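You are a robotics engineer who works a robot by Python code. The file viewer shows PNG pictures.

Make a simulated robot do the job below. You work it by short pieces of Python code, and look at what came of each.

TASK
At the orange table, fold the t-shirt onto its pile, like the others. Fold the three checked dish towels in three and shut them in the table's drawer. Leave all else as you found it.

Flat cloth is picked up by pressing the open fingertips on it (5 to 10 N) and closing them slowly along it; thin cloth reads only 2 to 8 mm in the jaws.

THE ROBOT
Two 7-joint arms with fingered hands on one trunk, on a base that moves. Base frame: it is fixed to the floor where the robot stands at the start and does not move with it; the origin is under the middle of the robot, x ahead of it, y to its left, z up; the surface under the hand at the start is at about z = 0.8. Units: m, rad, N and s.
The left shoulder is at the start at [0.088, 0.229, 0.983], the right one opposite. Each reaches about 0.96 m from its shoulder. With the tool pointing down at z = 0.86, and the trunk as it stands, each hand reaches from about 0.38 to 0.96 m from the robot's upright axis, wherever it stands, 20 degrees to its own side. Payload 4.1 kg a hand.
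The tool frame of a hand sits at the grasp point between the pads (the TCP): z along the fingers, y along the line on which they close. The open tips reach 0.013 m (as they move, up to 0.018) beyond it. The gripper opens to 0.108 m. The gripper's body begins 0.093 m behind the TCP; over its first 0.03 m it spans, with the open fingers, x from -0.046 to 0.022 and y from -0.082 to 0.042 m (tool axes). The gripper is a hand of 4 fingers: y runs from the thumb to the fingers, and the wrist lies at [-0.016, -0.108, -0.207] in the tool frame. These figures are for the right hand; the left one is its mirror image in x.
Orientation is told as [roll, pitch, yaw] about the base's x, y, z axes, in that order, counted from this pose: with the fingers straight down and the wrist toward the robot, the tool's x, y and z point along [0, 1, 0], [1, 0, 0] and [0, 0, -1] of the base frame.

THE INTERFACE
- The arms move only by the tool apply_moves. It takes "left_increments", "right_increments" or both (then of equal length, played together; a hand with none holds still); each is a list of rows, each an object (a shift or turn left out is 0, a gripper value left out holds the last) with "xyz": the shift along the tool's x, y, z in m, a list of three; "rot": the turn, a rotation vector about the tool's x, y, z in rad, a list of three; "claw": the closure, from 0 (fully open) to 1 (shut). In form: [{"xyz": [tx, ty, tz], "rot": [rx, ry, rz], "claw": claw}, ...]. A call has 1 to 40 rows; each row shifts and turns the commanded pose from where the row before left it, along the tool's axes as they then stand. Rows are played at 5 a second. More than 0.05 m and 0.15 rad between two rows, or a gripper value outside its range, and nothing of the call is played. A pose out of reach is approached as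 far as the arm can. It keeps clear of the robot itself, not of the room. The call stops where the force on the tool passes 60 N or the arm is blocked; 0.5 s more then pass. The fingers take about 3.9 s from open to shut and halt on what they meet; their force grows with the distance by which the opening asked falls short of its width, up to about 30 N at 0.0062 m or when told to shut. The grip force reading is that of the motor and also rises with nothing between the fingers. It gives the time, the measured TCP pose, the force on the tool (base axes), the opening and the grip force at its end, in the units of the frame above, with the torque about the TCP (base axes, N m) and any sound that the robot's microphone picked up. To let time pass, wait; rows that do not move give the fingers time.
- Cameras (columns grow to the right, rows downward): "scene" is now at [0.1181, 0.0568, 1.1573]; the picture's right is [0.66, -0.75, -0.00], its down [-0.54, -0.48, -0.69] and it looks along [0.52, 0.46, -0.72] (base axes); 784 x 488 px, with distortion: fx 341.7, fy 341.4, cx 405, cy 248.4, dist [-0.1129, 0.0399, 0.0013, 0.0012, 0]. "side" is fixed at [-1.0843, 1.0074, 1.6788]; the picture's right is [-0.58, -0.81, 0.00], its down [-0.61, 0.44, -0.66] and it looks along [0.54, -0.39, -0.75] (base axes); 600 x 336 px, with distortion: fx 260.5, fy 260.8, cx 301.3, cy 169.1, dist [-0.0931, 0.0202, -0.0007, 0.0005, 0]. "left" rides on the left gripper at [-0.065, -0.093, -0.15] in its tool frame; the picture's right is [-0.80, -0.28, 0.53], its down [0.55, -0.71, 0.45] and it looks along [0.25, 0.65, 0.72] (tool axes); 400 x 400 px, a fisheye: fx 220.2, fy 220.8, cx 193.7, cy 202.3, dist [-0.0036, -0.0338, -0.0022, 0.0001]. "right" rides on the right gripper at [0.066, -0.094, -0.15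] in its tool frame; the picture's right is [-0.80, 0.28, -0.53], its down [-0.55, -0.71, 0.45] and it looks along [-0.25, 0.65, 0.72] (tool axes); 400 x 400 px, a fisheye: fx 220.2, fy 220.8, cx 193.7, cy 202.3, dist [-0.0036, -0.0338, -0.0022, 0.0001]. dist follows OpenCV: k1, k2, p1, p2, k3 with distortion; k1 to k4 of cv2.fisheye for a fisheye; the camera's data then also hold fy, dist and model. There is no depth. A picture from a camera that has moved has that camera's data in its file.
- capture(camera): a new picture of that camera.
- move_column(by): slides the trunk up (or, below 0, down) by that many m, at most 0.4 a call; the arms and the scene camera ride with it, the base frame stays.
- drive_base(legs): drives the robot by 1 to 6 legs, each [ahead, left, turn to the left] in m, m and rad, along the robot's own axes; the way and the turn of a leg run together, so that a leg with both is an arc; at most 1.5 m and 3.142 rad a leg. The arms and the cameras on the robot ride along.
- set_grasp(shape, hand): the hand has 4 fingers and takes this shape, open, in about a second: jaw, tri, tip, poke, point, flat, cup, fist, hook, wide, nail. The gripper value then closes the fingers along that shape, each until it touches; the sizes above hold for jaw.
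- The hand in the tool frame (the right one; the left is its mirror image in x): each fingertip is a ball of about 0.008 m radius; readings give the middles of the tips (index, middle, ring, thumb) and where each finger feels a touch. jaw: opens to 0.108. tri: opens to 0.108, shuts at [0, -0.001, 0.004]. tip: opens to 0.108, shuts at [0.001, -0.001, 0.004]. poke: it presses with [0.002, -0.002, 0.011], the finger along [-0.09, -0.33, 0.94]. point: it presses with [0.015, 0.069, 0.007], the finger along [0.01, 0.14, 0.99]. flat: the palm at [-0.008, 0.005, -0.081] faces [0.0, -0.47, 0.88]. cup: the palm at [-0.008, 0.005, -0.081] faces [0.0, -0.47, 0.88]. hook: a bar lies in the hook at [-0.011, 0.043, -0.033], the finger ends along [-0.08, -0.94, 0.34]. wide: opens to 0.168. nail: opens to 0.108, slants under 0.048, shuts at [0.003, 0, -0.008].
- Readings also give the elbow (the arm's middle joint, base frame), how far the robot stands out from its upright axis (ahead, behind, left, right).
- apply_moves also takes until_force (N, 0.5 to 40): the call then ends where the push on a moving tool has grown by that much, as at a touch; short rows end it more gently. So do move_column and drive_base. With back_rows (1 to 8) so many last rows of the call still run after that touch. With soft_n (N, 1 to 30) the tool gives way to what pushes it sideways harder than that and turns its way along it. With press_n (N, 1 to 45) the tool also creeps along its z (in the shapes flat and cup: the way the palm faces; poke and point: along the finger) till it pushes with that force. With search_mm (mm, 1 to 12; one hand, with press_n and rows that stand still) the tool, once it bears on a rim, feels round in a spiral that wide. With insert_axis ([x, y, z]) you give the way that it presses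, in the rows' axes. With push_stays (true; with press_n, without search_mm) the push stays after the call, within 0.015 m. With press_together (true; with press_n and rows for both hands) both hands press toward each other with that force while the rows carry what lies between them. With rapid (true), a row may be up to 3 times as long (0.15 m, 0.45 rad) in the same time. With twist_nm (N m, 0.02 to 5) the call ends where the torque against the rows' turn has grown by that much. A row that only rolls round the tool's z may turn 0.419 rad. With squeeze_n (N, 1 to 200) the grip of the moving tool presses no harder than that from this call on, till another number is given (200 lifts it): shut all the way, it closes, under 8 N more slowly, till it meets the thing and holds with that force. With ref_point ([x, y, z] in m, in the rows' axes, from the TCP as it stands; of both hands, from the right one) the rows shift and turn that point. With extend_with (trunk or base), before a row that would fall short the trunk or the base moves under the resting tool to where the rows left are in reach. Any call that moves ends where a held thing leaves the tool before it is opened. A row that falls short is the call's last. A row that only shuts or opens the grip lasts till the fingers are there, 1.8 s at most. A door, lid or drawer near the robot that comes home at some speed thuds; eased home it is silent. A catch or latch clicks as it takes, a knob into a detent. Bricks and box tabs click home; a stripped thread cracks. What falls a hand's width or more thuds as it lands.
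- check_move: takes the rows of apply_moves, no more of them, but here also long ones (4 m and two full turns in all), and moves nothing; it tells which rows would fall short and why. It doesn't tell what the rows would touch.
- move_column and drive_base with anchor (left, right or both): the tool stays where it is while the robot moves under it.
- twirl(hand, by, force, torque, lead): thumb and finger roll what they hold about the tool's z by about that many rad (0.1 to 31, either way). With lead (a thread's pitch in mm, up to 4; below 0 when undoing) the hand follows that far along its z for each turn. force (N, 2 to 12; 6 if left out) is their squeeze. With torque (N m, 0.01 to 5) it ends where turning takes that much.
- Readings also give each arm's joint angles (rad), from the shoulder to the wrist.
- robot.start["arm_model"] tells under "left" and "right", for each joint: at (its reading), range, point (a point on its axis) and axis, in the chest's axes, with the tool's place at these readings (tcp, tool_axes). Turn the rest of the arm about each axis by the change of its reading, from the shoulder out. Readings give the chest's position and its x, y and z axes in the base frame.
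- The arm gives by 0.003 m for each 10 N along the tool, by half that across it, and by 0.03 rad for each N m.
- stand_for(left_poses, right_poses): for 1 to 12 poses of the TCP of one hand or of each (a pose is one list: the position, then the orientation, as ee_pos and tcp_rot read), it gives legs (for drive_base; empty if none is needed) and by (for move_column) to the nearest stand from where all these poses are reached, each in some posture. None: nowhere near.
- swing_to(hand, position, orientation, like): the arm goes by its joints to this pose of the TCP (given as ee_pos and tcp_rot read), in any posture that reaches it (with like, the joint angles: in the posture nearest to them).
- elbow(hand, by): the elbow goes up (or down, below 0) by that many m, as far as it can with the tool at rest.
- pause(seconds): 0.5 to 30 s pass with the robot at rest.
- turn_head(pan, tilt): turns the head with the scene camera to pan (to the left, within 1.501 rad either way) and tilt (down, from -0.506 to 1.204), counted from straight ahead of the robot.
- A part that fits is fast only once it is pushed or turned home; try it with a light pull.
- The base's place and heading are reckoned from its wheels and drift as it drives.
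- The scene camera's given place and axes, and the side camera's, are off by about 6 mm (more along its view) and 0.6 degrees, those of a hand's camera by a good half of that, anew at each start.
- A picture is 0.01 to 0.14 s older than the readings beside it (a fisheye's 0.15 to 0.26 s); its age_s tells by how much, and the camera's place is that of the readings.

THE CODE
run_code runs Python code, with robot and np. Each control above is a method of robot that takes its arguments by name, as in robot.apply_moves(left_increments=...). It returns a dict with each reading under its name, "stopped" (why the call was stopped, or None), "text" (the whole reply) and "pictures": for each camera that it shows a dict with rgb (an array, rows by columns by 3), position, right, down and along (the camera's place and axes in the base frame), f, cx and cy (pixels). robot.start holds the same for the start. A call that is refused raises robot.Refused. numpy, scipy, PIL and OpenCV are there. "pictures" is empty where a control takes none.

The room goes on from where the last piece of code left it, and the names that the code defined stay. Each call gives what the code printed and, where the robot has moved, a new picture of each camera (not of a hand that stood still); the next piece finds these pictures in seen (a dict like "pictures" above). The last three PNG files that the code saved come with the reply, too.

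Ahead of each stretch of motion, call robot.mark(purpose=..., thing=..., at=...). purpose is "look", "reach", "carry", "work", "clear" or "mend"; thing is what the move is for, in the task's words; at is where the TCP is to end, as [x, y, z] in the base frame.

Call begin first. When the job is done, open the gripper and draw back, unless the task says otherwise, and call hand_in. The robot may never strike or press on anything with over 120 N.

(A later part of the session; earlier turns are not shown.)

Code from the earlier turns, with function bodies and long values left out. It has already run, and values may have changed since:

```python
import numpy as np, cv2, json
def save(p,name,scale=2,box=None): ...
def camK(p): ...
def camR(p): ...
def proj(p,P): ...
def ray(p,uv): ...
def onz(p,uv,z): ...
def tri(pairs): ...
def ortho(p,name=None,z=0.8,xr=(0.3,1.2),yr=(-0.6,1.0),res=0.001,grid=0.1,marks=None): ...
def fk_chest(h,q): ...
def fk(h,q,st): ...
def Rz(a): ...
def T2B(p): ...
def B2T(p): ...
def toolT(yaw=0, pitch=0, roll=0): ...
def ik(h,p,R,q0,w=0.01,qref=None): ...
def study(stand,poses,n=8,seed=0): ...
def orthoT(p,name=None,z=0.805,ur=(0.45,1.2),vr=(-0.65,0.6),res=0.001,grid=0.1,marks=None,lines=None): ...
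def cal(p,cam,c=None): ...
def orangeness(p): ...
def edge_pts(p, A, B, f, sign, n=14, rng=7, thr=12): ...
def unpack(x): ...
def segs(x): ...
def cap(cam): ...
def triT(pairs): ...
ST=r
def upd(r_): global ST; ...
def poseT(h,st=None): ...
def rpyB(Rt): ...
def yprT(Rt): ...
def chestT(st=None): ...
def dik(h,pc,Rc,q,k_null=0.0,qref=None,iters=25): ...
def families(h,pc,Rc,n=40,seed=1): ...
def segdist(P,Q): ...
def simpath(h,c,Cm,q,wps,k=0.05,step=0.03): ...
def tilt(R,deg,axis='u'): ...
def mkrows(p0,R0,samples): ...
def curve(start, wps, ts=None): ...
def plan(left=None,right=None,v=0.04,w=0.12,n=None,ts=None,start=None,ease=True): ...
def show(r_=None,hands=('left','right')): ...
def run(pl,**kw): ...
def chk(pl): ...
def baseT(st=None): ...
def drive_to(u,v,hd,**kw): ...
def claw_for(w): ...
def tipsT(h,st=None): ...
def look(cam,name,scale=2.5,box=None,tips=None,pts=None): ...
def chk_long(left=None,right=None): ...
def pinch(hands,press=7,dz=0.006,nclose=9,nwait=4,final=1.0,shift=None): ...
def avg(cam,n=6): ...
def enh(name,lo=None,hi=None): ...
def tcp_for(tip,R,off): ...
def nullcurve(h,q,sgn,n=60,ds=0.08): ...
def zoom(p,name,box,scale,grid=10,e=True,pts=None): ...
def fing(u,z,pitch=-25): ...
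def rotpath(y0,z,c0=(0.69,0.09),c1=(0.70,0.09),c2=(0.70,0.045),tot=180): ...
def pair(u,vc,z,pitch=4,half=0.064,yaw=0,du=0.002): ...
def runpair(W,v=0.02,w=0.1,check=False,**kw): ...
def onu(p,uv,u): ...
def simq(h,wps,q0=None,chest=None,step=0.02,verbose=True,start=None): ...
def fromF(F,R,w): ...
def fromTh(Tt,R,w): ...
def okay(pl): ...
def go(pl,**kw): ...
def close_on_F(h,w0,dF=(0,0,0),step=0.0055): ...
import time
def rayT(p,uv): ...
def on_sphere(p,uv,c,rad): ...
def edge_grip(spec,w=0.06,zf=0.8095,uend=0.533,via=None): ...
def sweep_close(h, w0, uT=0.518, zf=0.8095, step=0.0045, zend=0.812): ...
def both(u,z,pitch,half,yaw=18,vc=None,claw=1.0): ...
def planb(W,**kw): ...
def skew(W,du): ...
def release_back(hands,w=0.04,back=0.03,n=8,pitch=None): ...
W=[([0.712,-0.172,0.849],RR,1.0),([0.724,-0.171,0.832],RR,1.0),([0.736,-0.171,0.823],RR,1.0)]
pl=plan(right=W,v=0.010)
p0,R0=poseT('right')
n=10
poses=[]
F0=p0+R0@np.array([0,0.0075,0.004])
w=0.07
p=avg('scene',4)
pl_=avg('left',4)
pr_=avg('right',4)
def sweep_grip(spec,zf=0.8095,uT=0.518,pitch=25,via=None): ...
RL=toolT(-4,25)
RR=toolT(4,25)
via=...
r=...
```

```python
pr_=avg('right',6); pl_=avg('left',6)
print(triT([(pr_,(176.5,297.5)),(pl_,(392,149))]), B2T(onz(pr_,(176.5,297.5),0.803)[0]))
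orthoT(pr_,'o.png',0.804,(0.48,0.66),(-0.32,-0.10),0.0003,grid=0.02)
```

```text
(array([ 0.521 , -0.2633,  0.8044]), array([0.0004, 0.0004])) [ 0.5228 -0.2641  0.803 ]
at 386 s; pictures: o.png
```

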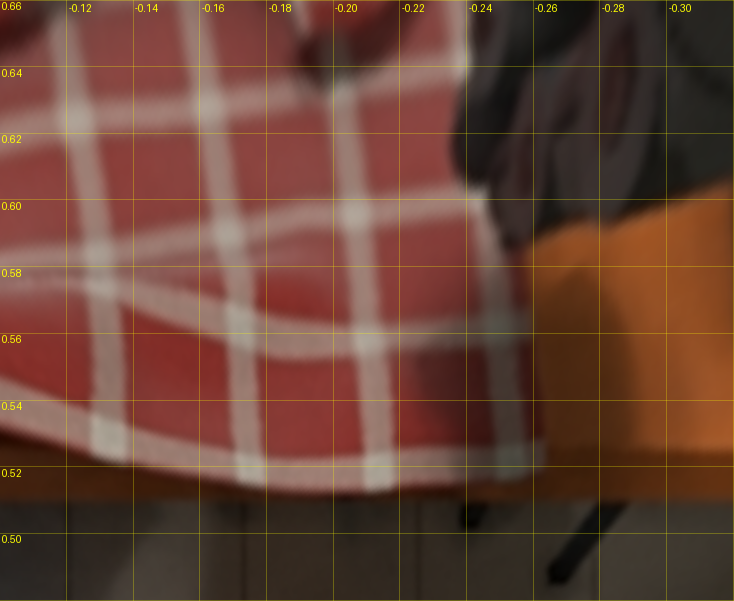

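```python
RR=toolT(3,28); F=(0.562,-0.237); w=(F[0]-0.518)/RR[0,1]-0.016; print(w)
robot.mark(purpose='mend',thing='red checked dish towel',at=list(T2B([0.522,-0.237,0.812])))
W=[(fromF([0.541,F[1],0.845],RR,w),RR,claw_for(w*0.8)),(fromF([0.542,F[1],0.817],RR,w),RR,claw_for(w)),(fromF([F[0],F[1],0.814],RR,w),RR,claw_for(w)),(fromF([F[0],F[1],0.8093],RR,w),RR,claw_for(w))]
r=go(plan(right=W,v=0.010)); print(np.round(tipsT('right'),4))
look('right','r0.png',2.5)
r=go({'right_increments':sweep_close('right',w,step=0.004)}); show(r,('right',))
if r['right_grip_force']>25:
    r=go(plan(right=[([0.53,-0.234,0.864],toolT(5,22),1.0)],v=0.02)); show(r,('right',))
look('left','l.png',2.5); look('right','r.png',2.5)
```

```text
0.03390147046128061
[[ 0.5602 -0.2271  0.8094]
 [ 0.5627 -0.2454  0.8092]
 [ 0.5615 -0.2645  0.8134]
 [ 0.5176 -0.2411  0.7869]]
t 393.1 stopped: None
  right [ 0.5235 -0.2366  0.8114] [ 3.1 27.9 -0.2] w 0.0076 gf 15.6 F [-0.7, 3.1, -1.3] elb [ 0.36 -0.6   0.92] q [ 0.68  0.44 -1.58  2.06 -0.49 -1.73  1.67]
    left_mean force : [-2.94, -0.41, -0.94]
    right_mean force : [-0.86, 2.85, -1.66]
    right joints allow a turn about the tool's z of : [1.047, -3.316]
at 393 s; pictures: scene, right, side, r0.png, l.png, r.png
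```

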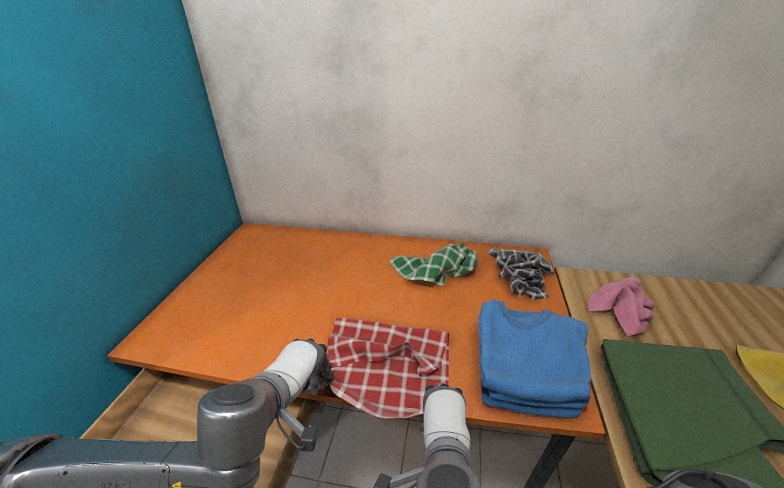

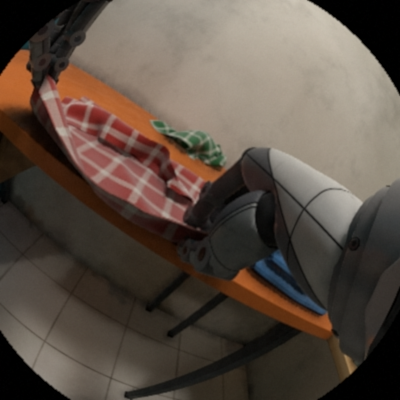

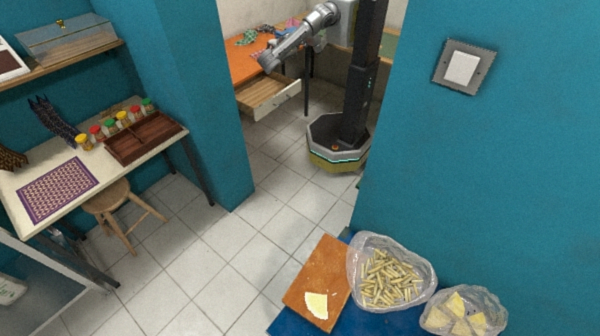

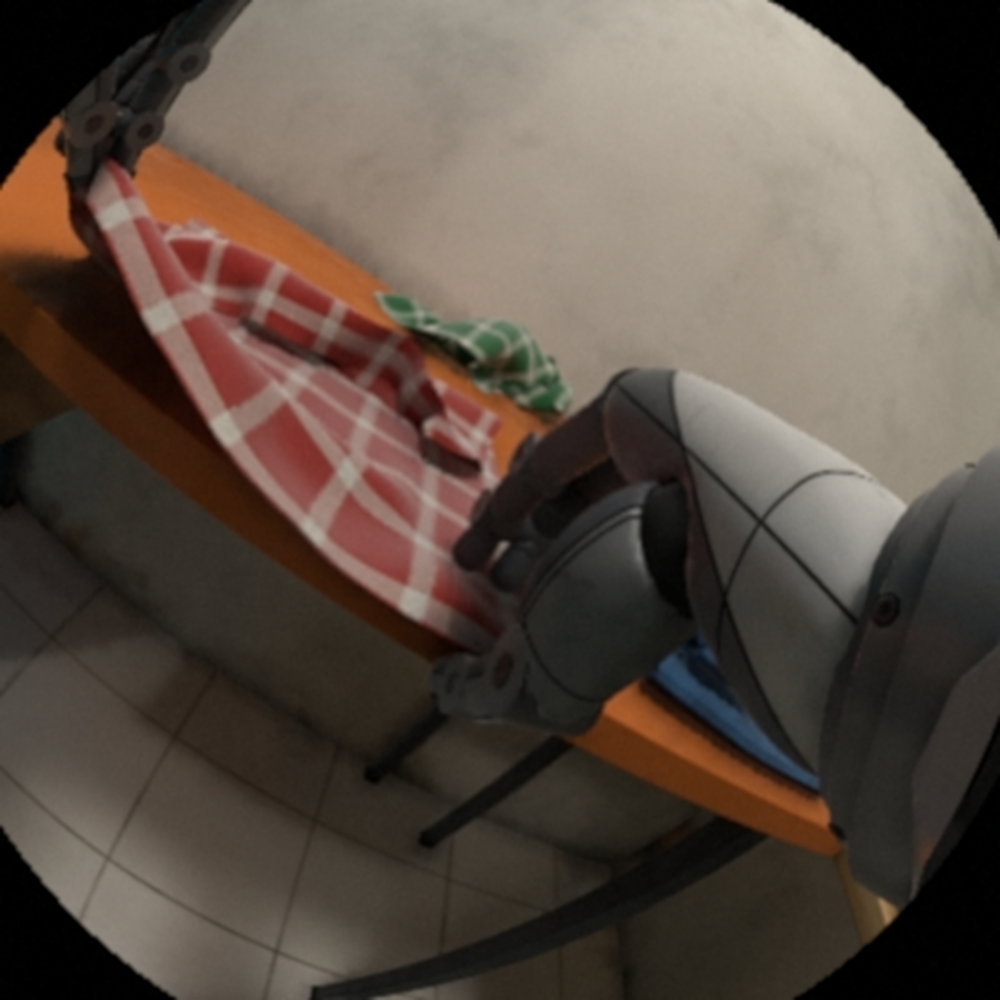

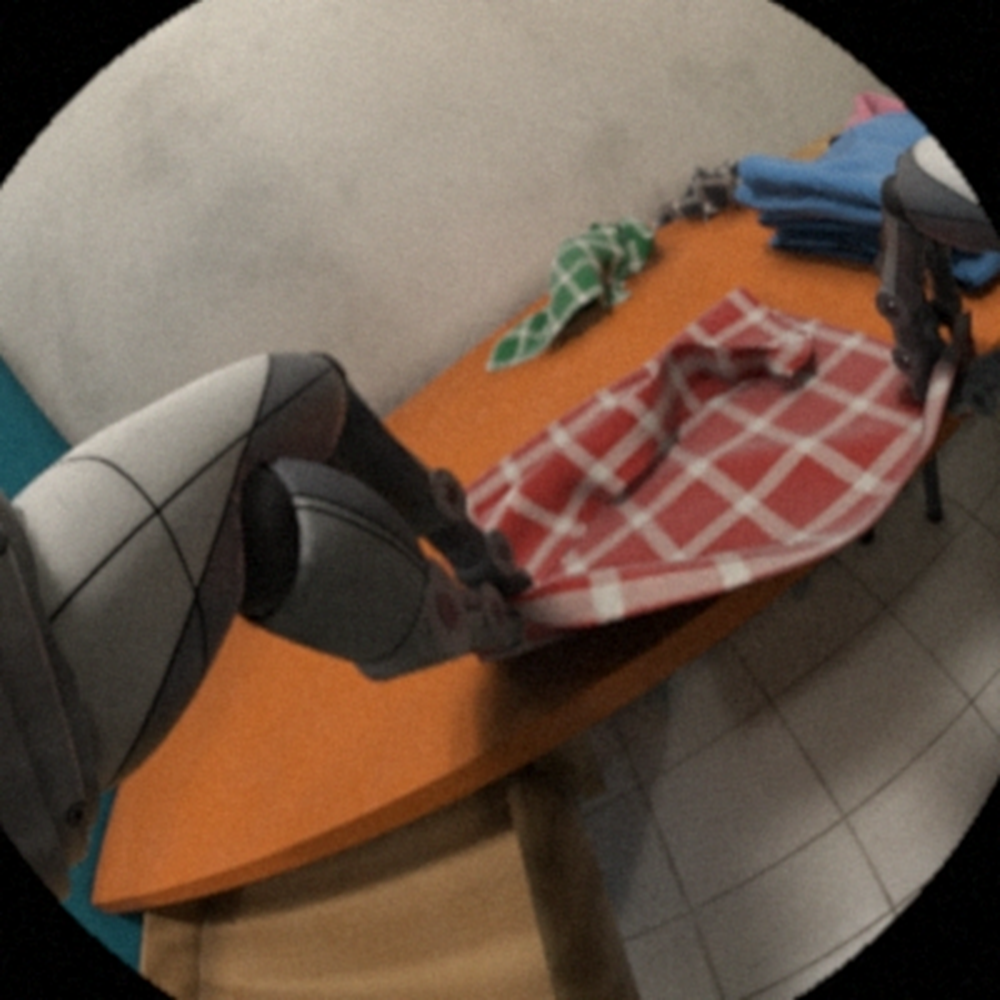

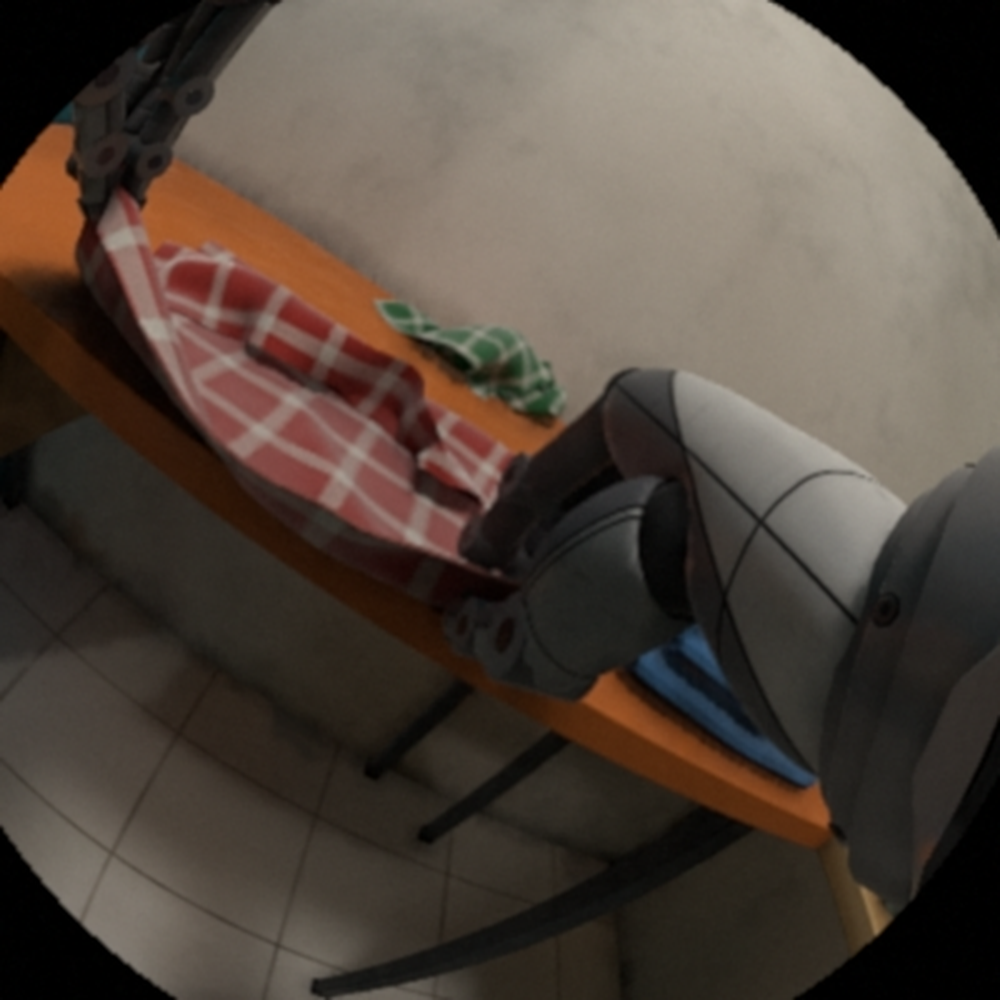

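```python
r=go(plan(right=[([0.53,-0.234,0.864],toolT(5,22),1.0)],v=0.02)); show(r)
look('left','l.png',2.5); look('right','r.png',2.5)
```

```text
t 394.5 stopped: None
  left [ 0.529  -0.0283  0.8632] [-4.9 21.9 -0.4] w 0.0 gf 30.1 F [-3.1, -0.1, -0.8] elb [0.22 0.31 1.03] q [ 0.38  1.12 -1.16  2.43 -0.31 -1.23  1.52]
  right [ 0.53   -0.2348  0.8642] [ 5.  22.5 -0.1] w 0.0008 gf 27.0 F [-0.3, 1.7, 0.2] elb [ 0.39 -0.59  0.94] q [ 0.76  0.45 -1.48  2.21 -0.28 -1.79  1.57]
    right joints allow a turn about the tool's z of : [0.873, -2.443]
at 394 s; pictures: scene, right, side, l.png, r.png
```

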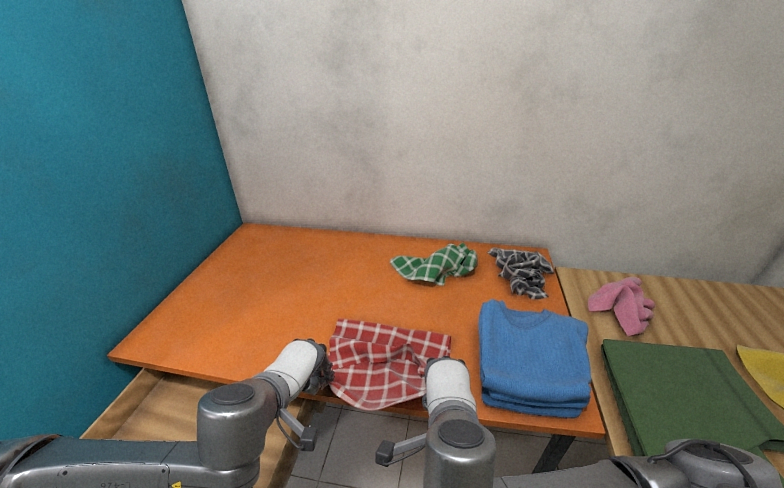

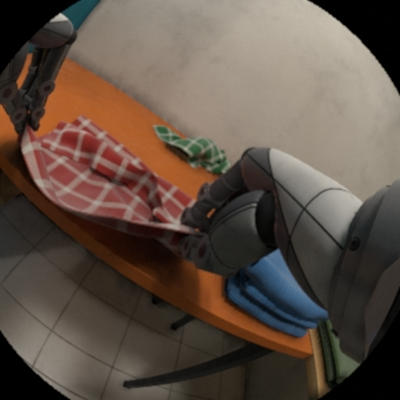

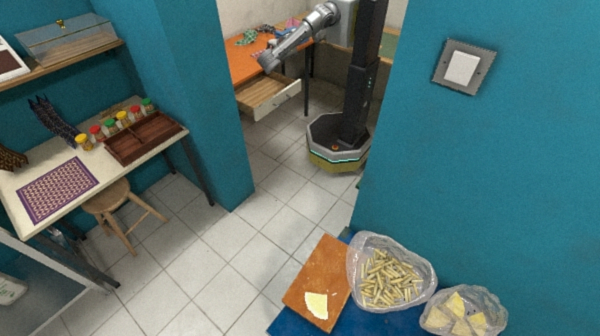

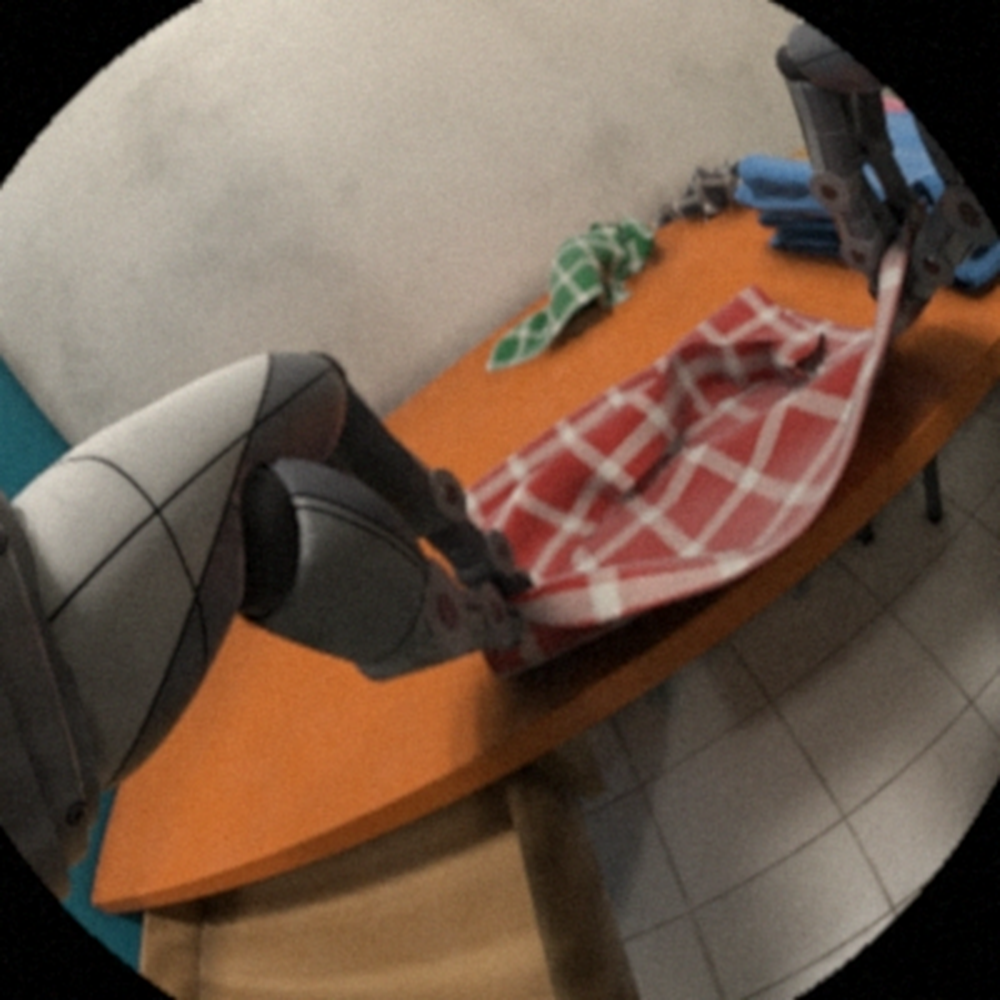

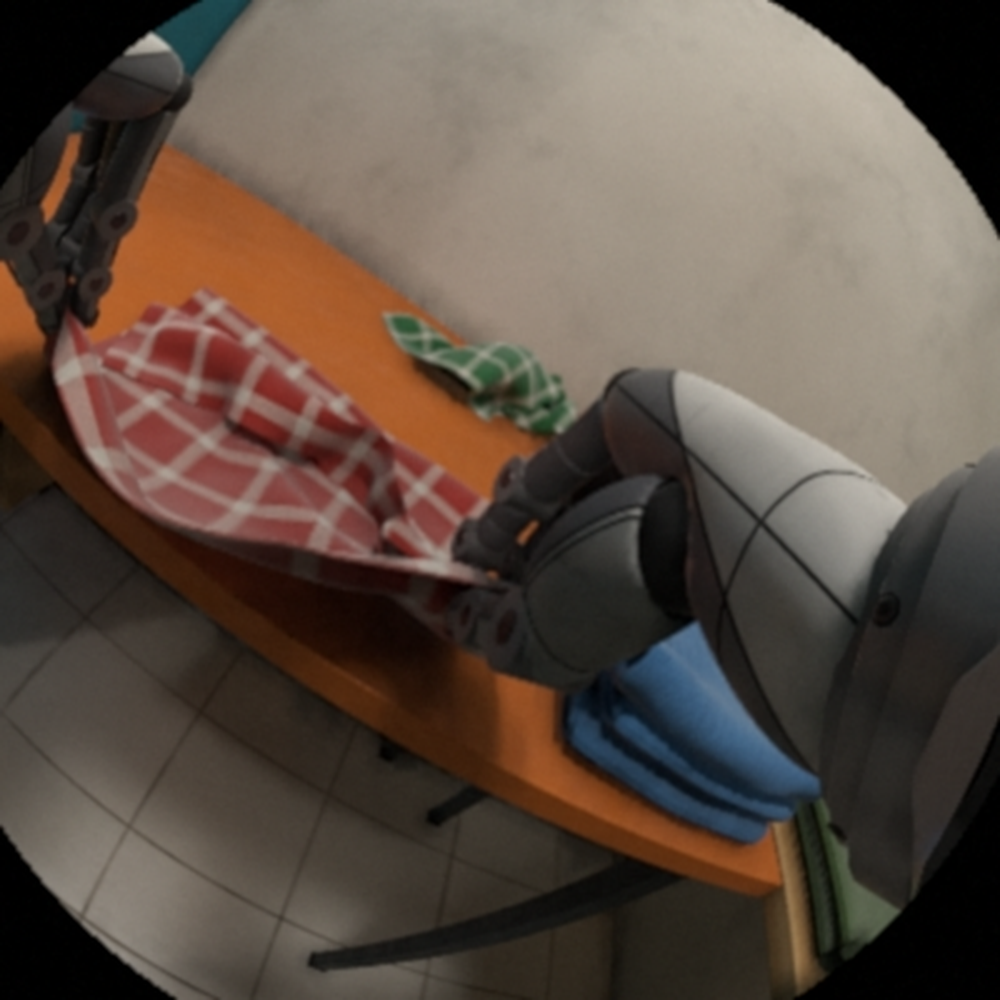

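```python
VC=-0.122
W=[both(0.565,0.97,14,0.106,10,vc=-0.128),both(0.585,1.11,5,0.108,16),both(0.562,1.245,0,0.109,20)]
robot.mark(purpose='mend',thing='red checked dish towel',at=list(T2B(W[-1][0][0])))
r=go(planb(W,v=0.032)); show(r)
time.sleep(0.5)
p=avg('scene',4); pl_=avg('left',4); pr_=avg('right',4)
zoom(p,'s.png',(250,130,490,400),4); zoom(pl_,'l.png',(180,60,360,310),4); zoom(pr_,'r.png',(40,60,220,320),4)
```

```text
t 398.7 stopped: None
  left [ 0.5628 -0.014   1.2454] [-19.8  -0.1   0. ] w 0.0 gf 30.0 F [-0.2, 0.2, -0.4] elb [0.22 0.28 1.44] q [ 2.44  1.54 -1.96  2.3   1.74 -1.    0.86]
  right [ 0.5637 -0.2316  1.245 ] [19.9 -0.   0.1] w 0.0 gf 30.2 F [-0.3, 1.6, -2.6] elb [ 0.48 -0.6   1.32] q [ 1.7   0.76 -0.88  2.16  1.39 -1.72  1.39]
    left joints allow a turn about the tool's z of : [3.491, -2.793]
    right joints allow a turn about the tool's z of : [2.443, -2.967]
at 399 s; pictures: scene, right, left, side, s.png, l.png, r.png
```

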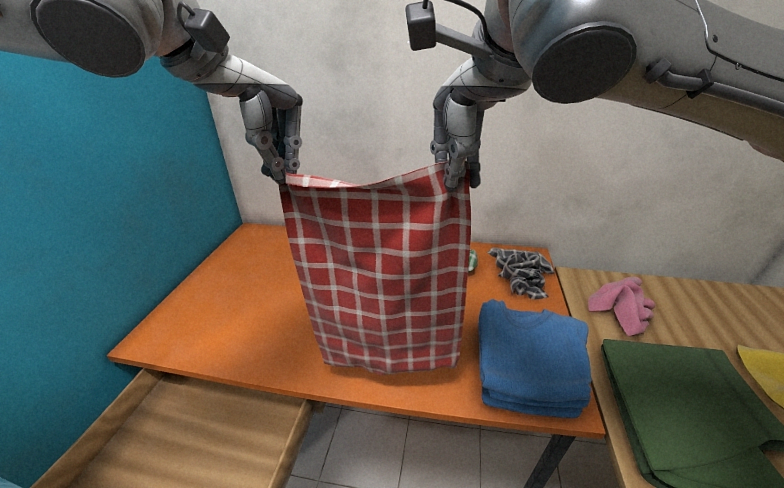

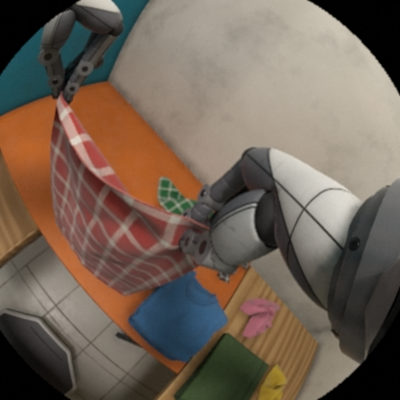

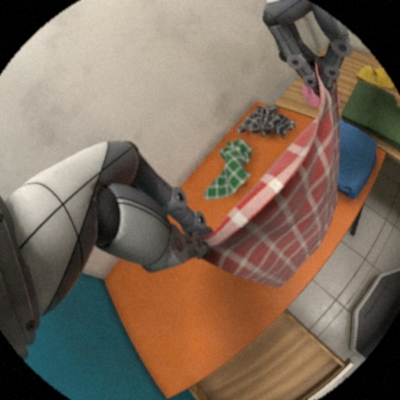

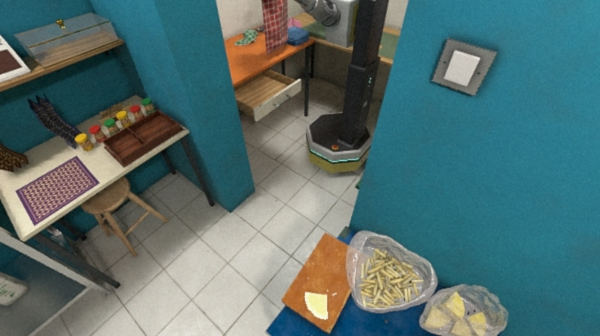

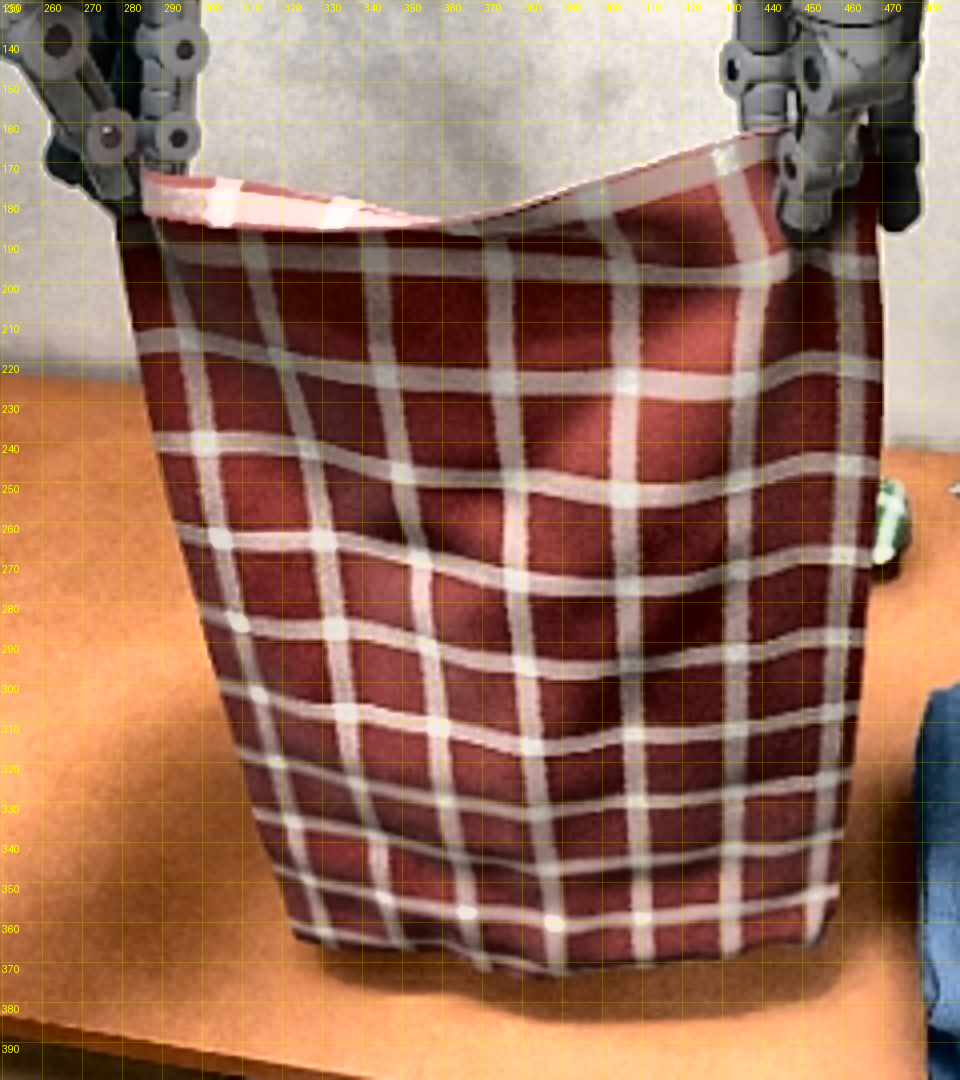

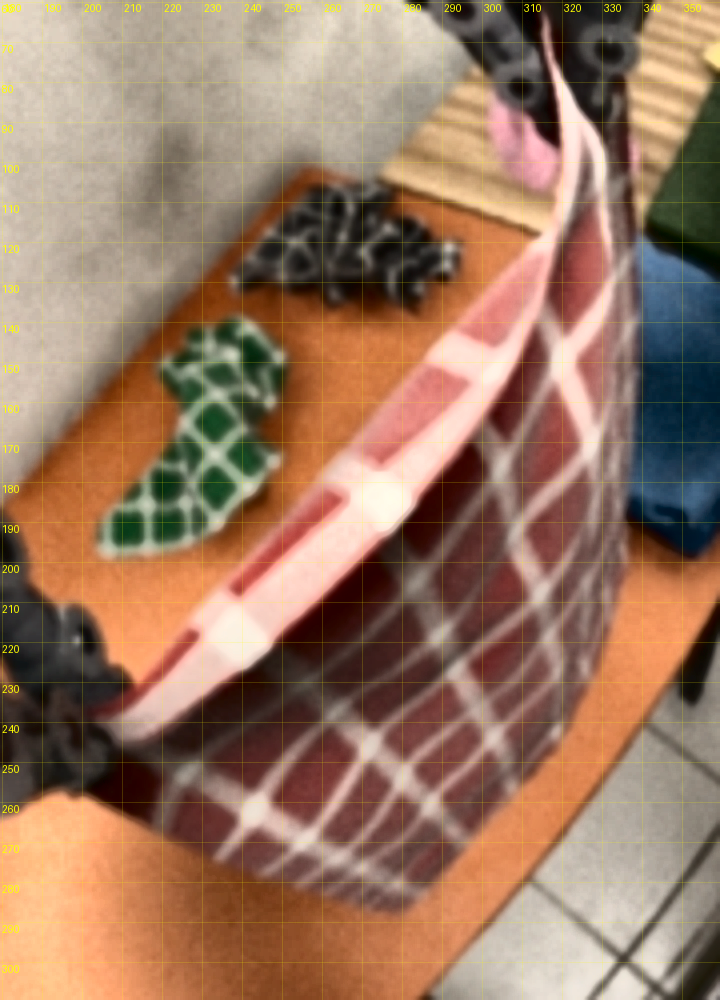

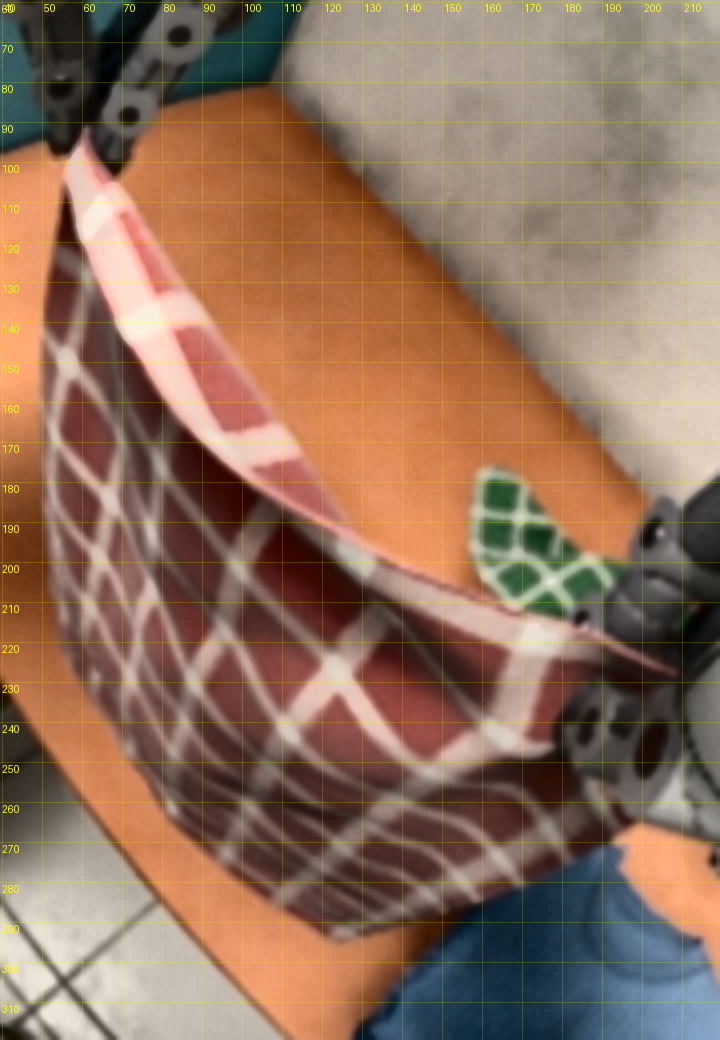

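```python
VC=-0.122
W=[both(0.72,1.25,4,0.110,14),both(0.85,1.225,8,0.110,10),both(0.862,1.192,8,0.110,10),both(0.80,1.16,6,0.110,10),both(0.72,1.118,2,0.110,10),both(0.62,1.022,-6,0.110,12),both(0.545,0.948,-16,0.110,12),both(0.522,0.922,-20,0.110,12)]
simq('left',[w_[0] for w_ in W]); simq('right',[w_[1] for w_ in W])
pl1=planb(W[:2]+[both(0.866,1.205,8,0.110,10)],v=0.035)
print(okay(pl1))
```

```text
left [ 0.72  -0.012  1.25 ] err 0.000 q [ 2.19  1.28 -1.87  1.86  1.66 -0.9   0.81] elb [0.32 0.23 1.44] max elb v(u>.25) 0.27
left [ 0.85  -0.012  1.225] err 0.000 q [ 1.98  1.04 -1.79  1.44  1.6  -0.83  0.72] elb [0.41 0.17 1.4 ] max elb v(u>.25) 0.22
left [ 0.862 -0.012  1.192] err 0.000 q [ 1.91  1.02 -1.78  1.43  1.55 -0.79  0.75] elb [0.42 0.17 1.38] max elb v(u>.25) 0.17
left [ 0.8   -0.012  1.16 ] err 0.000 q [ 1.9   1.15 -1.79  1.72  1.39 -0.81  0.95] elb [0.39 0.21 1.38] max elb v(u>.25) 0.21
left [ 0.72  -0.012  1.118] err 0.000 q [ 1.86  1.28 -1.77  2.01  1.27 -0.88  1.11] elb [0.36 0.25 1.37] max elb v(u>.25) 0.25
left [ 0.62  -0.012  1.022] err 0.000 q [ 1.7   1.37 -1.77  2.29  1.12 -0.94  1.24] elb [0.34 0.28 1.33] max elb v(u>.25) 0.28
left [ 0.545 -0.012  0.948] err 0.000 q [ 1.56  1.36 -1.79  2.4   1.08 -1.    1.31] elb [0.34 0.29 1.3 ] max elb v(u>.25) 0.29
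left [ 0.522 -0.012  0.922] err 0.000 q [ 1.51  1.34 -1.79  2.42  1.08 -1.02  1.33] elb [0.35 0.29 1.28] max elb v(u>.25) 0.29
right [ 0.72  -0.232  1.25 ] err 0.000 q [ 1.69  0.66 -0.98  1.71  1.17 -1.58  1.12] elb [ 0.49 -0.57  1.3 ] max elb v(u>.25) -0.57
right [ 0.85  -0.232  1.225] err 0.000 q [ 1.68  0.49 -1.05  1.23  1.02 -1.37  0.91] elb [ 0.51 -0.51  1.28] max elb v(u>.25) -0.51
right [ 0.862 -0.232  1.192] err 0.000 q [ 1.63  0.47 -1.05  1.21  0.98 -1.33  0.91] elb [ 0.51 -0.51  1.26] max elb v(u>.25) -0.51
right [ 0.8   -0.232  1.16 ] err 0.000 q [ 1.54  0.55 -1.03  1.52  0.94 -1.46  1.07] elb [ 0.51 -0.55  1.23] max elb v(u>.25) -0.52
right [ 0.72  -0.232  1.118] err 0.000 q [ 1.44  0.59 -1.01  1.82  0.94 -1.61  1.23] elb [ 0.5  -0.57  1.2 ] max elb v(u>.25) -0.55
right [ 0.62  -0.232  1.022] err 0.000 q [ 1.27  0.59 -1.05  2.09  0.93 -1.71  1.39] elb [ 0.49 -0.59  1.14] max elb v(u>.25) -0.58
right [ 0.545 -0.232  0.948] err 0.000 q [ 1.17  0.56 -1.13  2.19  0.98 -1.76  1.51] elb [ 0.48 -0.59  1.1 ] max elb v(u>.25) -0.59
right [ 0.522 -0.232  0.922] err 0.000 q [ 1.14  0.55 -1.15  2.2   1.   -1.76  1.54] elb [ 0.48 -0.59  1.08] max elb v(u>.25) -0.59
True
at 400 s; pictures: scene, side
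```

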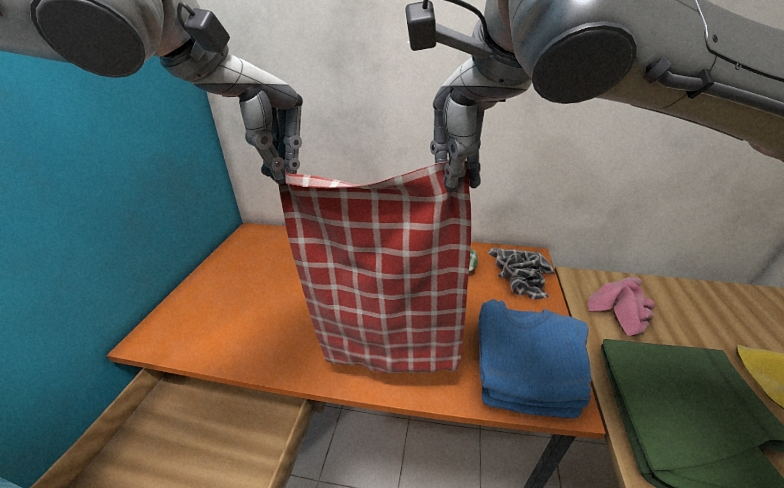

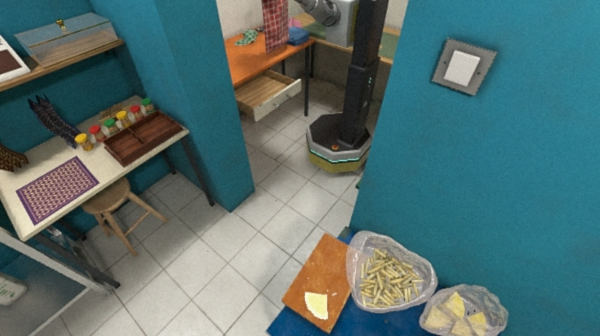

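```python
robot.mark(purpose='work',thing='red checked dish towel',at=list(T2B([0.645,VC+0.11,0.826])))
r=go(planb([both(0.72,1.25,4,0.110,14),both(0.84,1.232,8,0.110,10),both(0.866,1.205,8,0.110,10)],v=0.035))
W=[both(0.85,1.183,8,0.110,10),both(0.80,1.16,6,0.110,10),both(0.72,1.118,2,0.110,10),both(0.62,1.022,-6,0.110,12),both(0.545,0.948,-16,0.110,12),both(0.522,0.922,-20,0.110,12)]
r=go(planb(W,v=0.026)); show(r)
p=avg('scene',4); pl_=avg('left',4); pr_=avg('right',4)
orthoT(p,'o.png',0.804,(0.48,0.95),(-0.35,0.1),0.0005,grid=0.05); save(pl_,'l.png',2.5); save(pr_,'r.png',2.5)
```

```text
t 408.6 stopped: None
  left [ 0.5212 -0.0107  0.9215] [-12.  -20.1   0.1] w 0.0 gf 30.0 F [1.7, -0.1, 0.7] elb [0.35 0.26 1.35] q [ 1.82  1.28 -2.2   2.41  1.01 -0.82  1.44]
  right [ 0.523  -0.2314  0.9206] [ 11.9 -19.9   0.1] w 0.0 gf 30.4 F [-0.9, 0.8, -0.6] elb [ 0.48 -0.6   1.12] q [ 1.23  0.59 -1.26  2.21  1.04 -1.65  1.6 ]
    left joints allow a turn about the tool's z of : [0.524, -2.618]
    right joints allow a turn about the tool's z of : [2.094, -4.189]
at 409 s; pictures: scene, right, left, side, o.png, l.png, r.png
```

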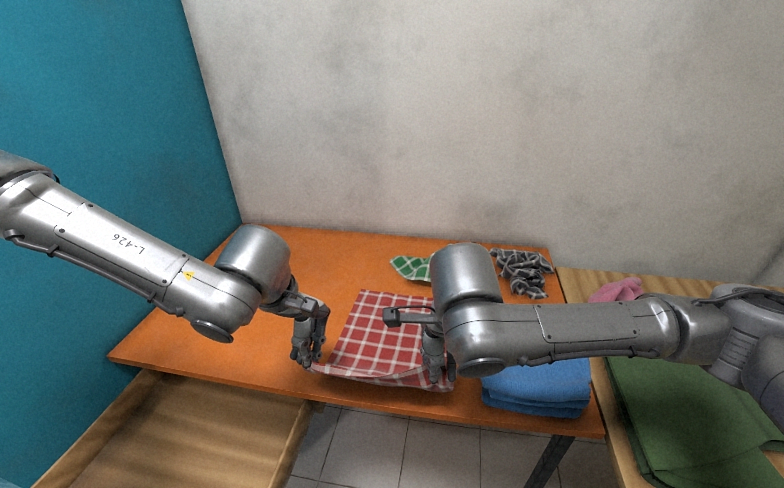

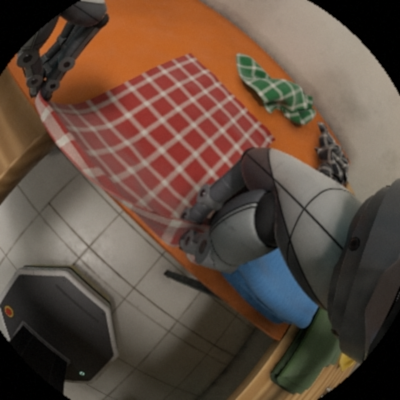

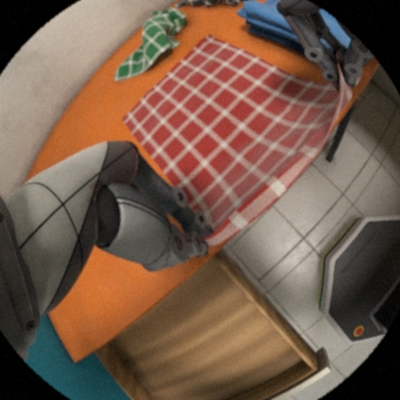

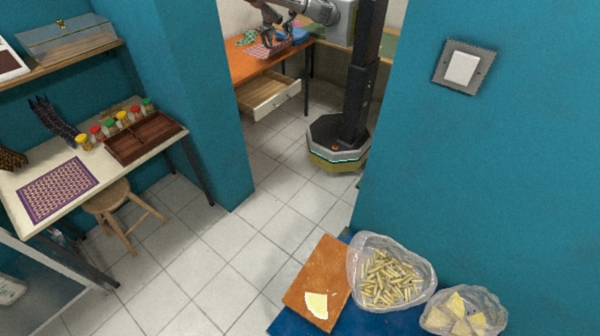

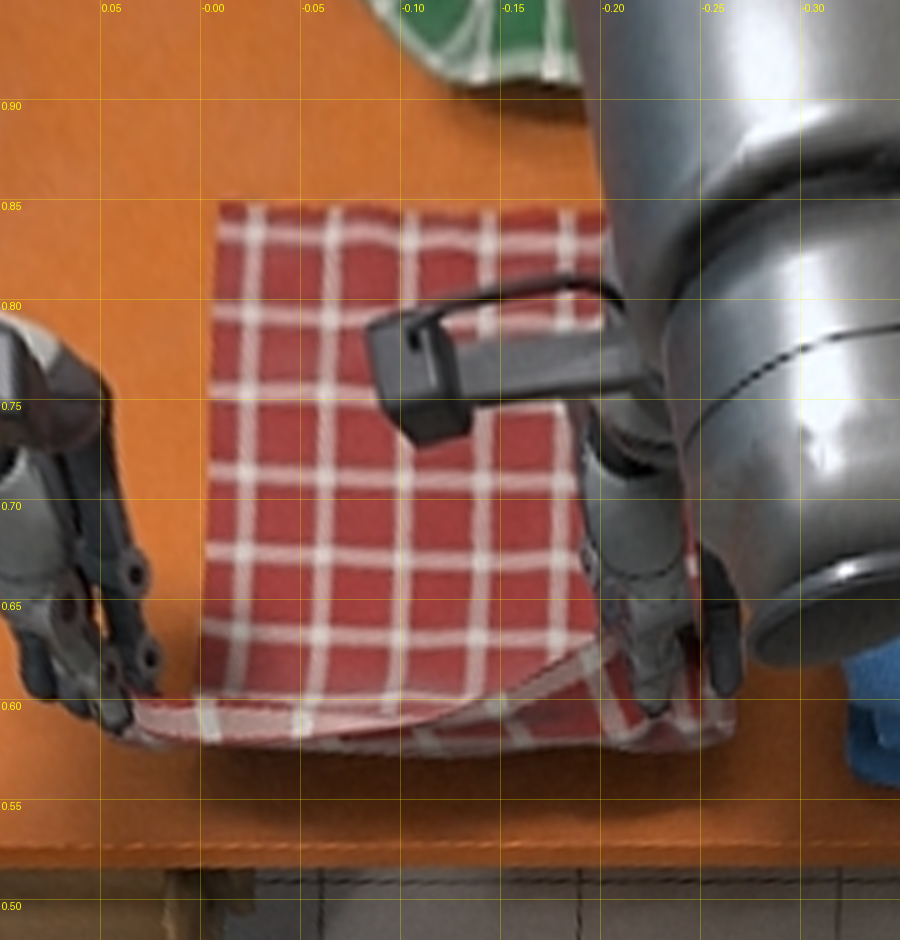

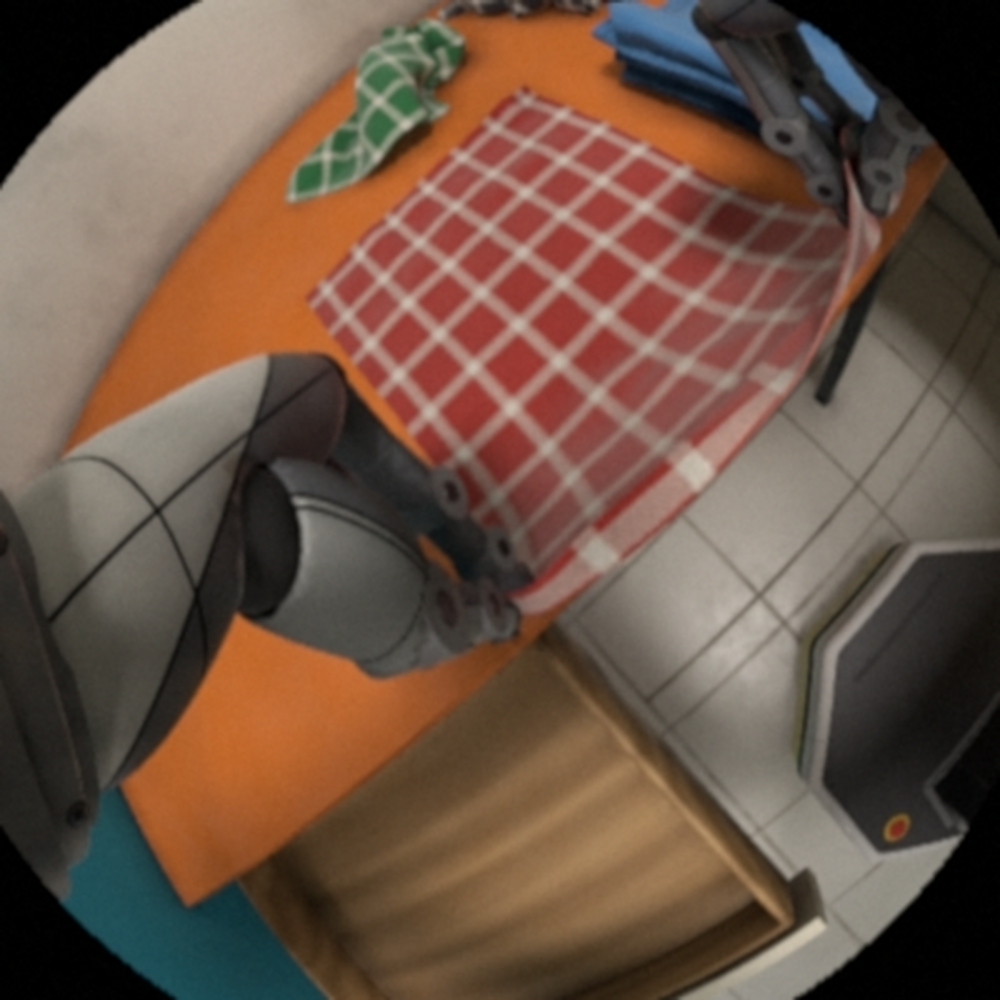

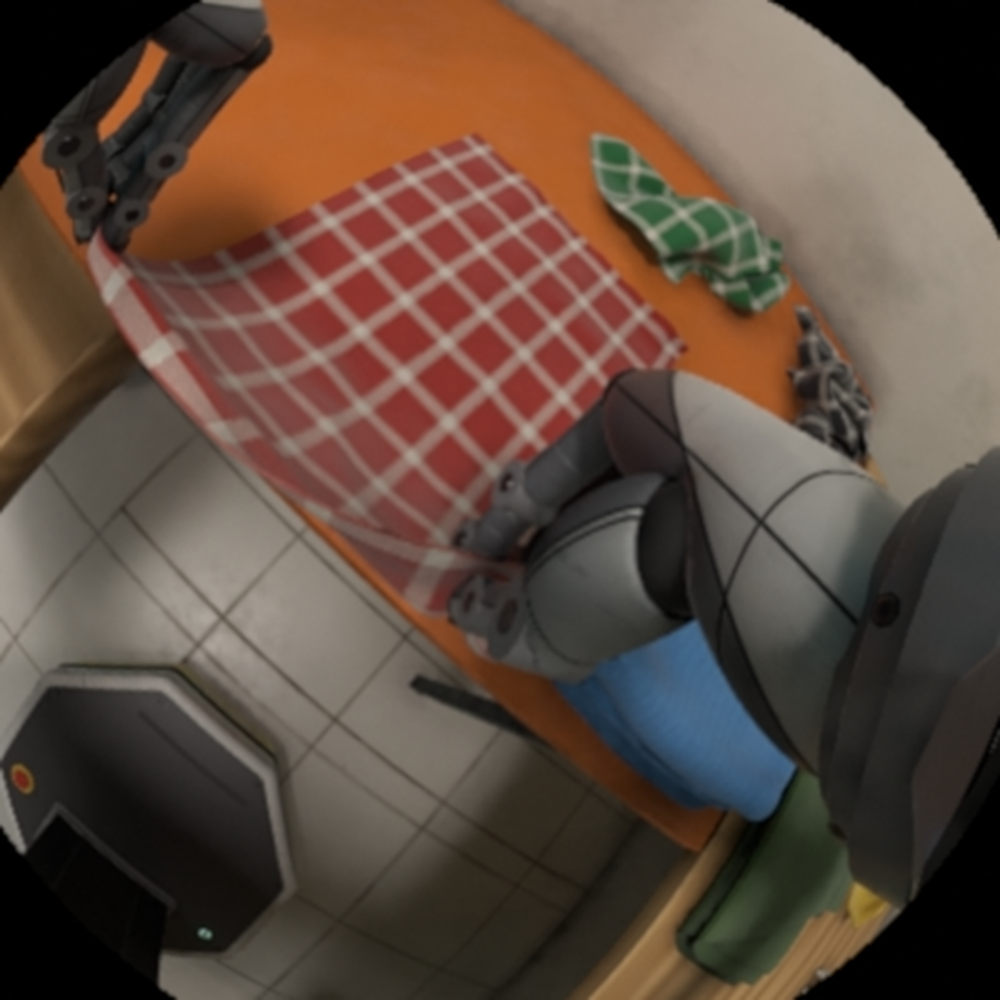

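```python
W=skew([both(0.565,0.908,-25,0.110,10,vc=-0.125),both(0.622,0.864,-30,0.110,7,vc=-0.129),both(0.664,0.828,-32,0.110,5,vc=-0.131)],-0.004)
simq('right',[w_[1] for w_ in W])
r=go(planb(W,v=0.018)); show(r)
p=avg('scene',4); pl_=avg('left',4); pr_=avg('right',4)
orthoT(p,'o.png',0.806,(0.48,0.95),(-0.35,0.1),0.0005,grid=0.05); save(pl_,'l.png',2.5); save(pr_,'r.png',2.5)
```

```text
right [ 0.561 -0.235  0.908] err 0.000 q [ 1.23  0.58 -1.23  2.03  1.13 -1.61  1.48] elb [ 0.49 -0.59  1.12] max elb v(u>.25) -0.59
right [ 0.618 -0.239  0.864] err 0.000 q [ 1.21  0.51 -1.24  1.74  1.17 -1.54  1.31] elb [ 0.49 -0.57  1.1 ] max elb v(u>.25) -0.57
right [ 0.66  -0.241  0.828] err 0.000 q [ 1.2   0.43 -1.25  1.5   1.18 -1.48  1.19] elb [ 0.49 -0.54  1.09] max elb v(u>.25) -0.54
t 411.9 stopped: None
  left [ 0.6688 -0.0213  0.8283] [ -5.  -31.9  -0.1] w 0.0 gf 29.9 F [1.4, -1.1, 1.8] elb [0.46 0.15 1.28] q [ 1.66  0.85 -2.11  1.68  1.68 -0.76  0.97]
  right [ 0.6603 -0.2401  0.8278] [  5.1 -31.9   0.1] w 0.0 gf 30.3 F [0.6, -1.1, -1.5] elb [ 0.49 -0.54  1.09] q [ 1.21  0.44 -1.26  1.5   1.18 -1.46  1.2 ]
    left joints allow a turn about the tool's z of : [1.571, -0.873]
    right joints allow a turn about the tool's z of : [0.873, -1.571]
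at 412 s; pictures: scene, right, left, side, o.png, l.png, r.png
```

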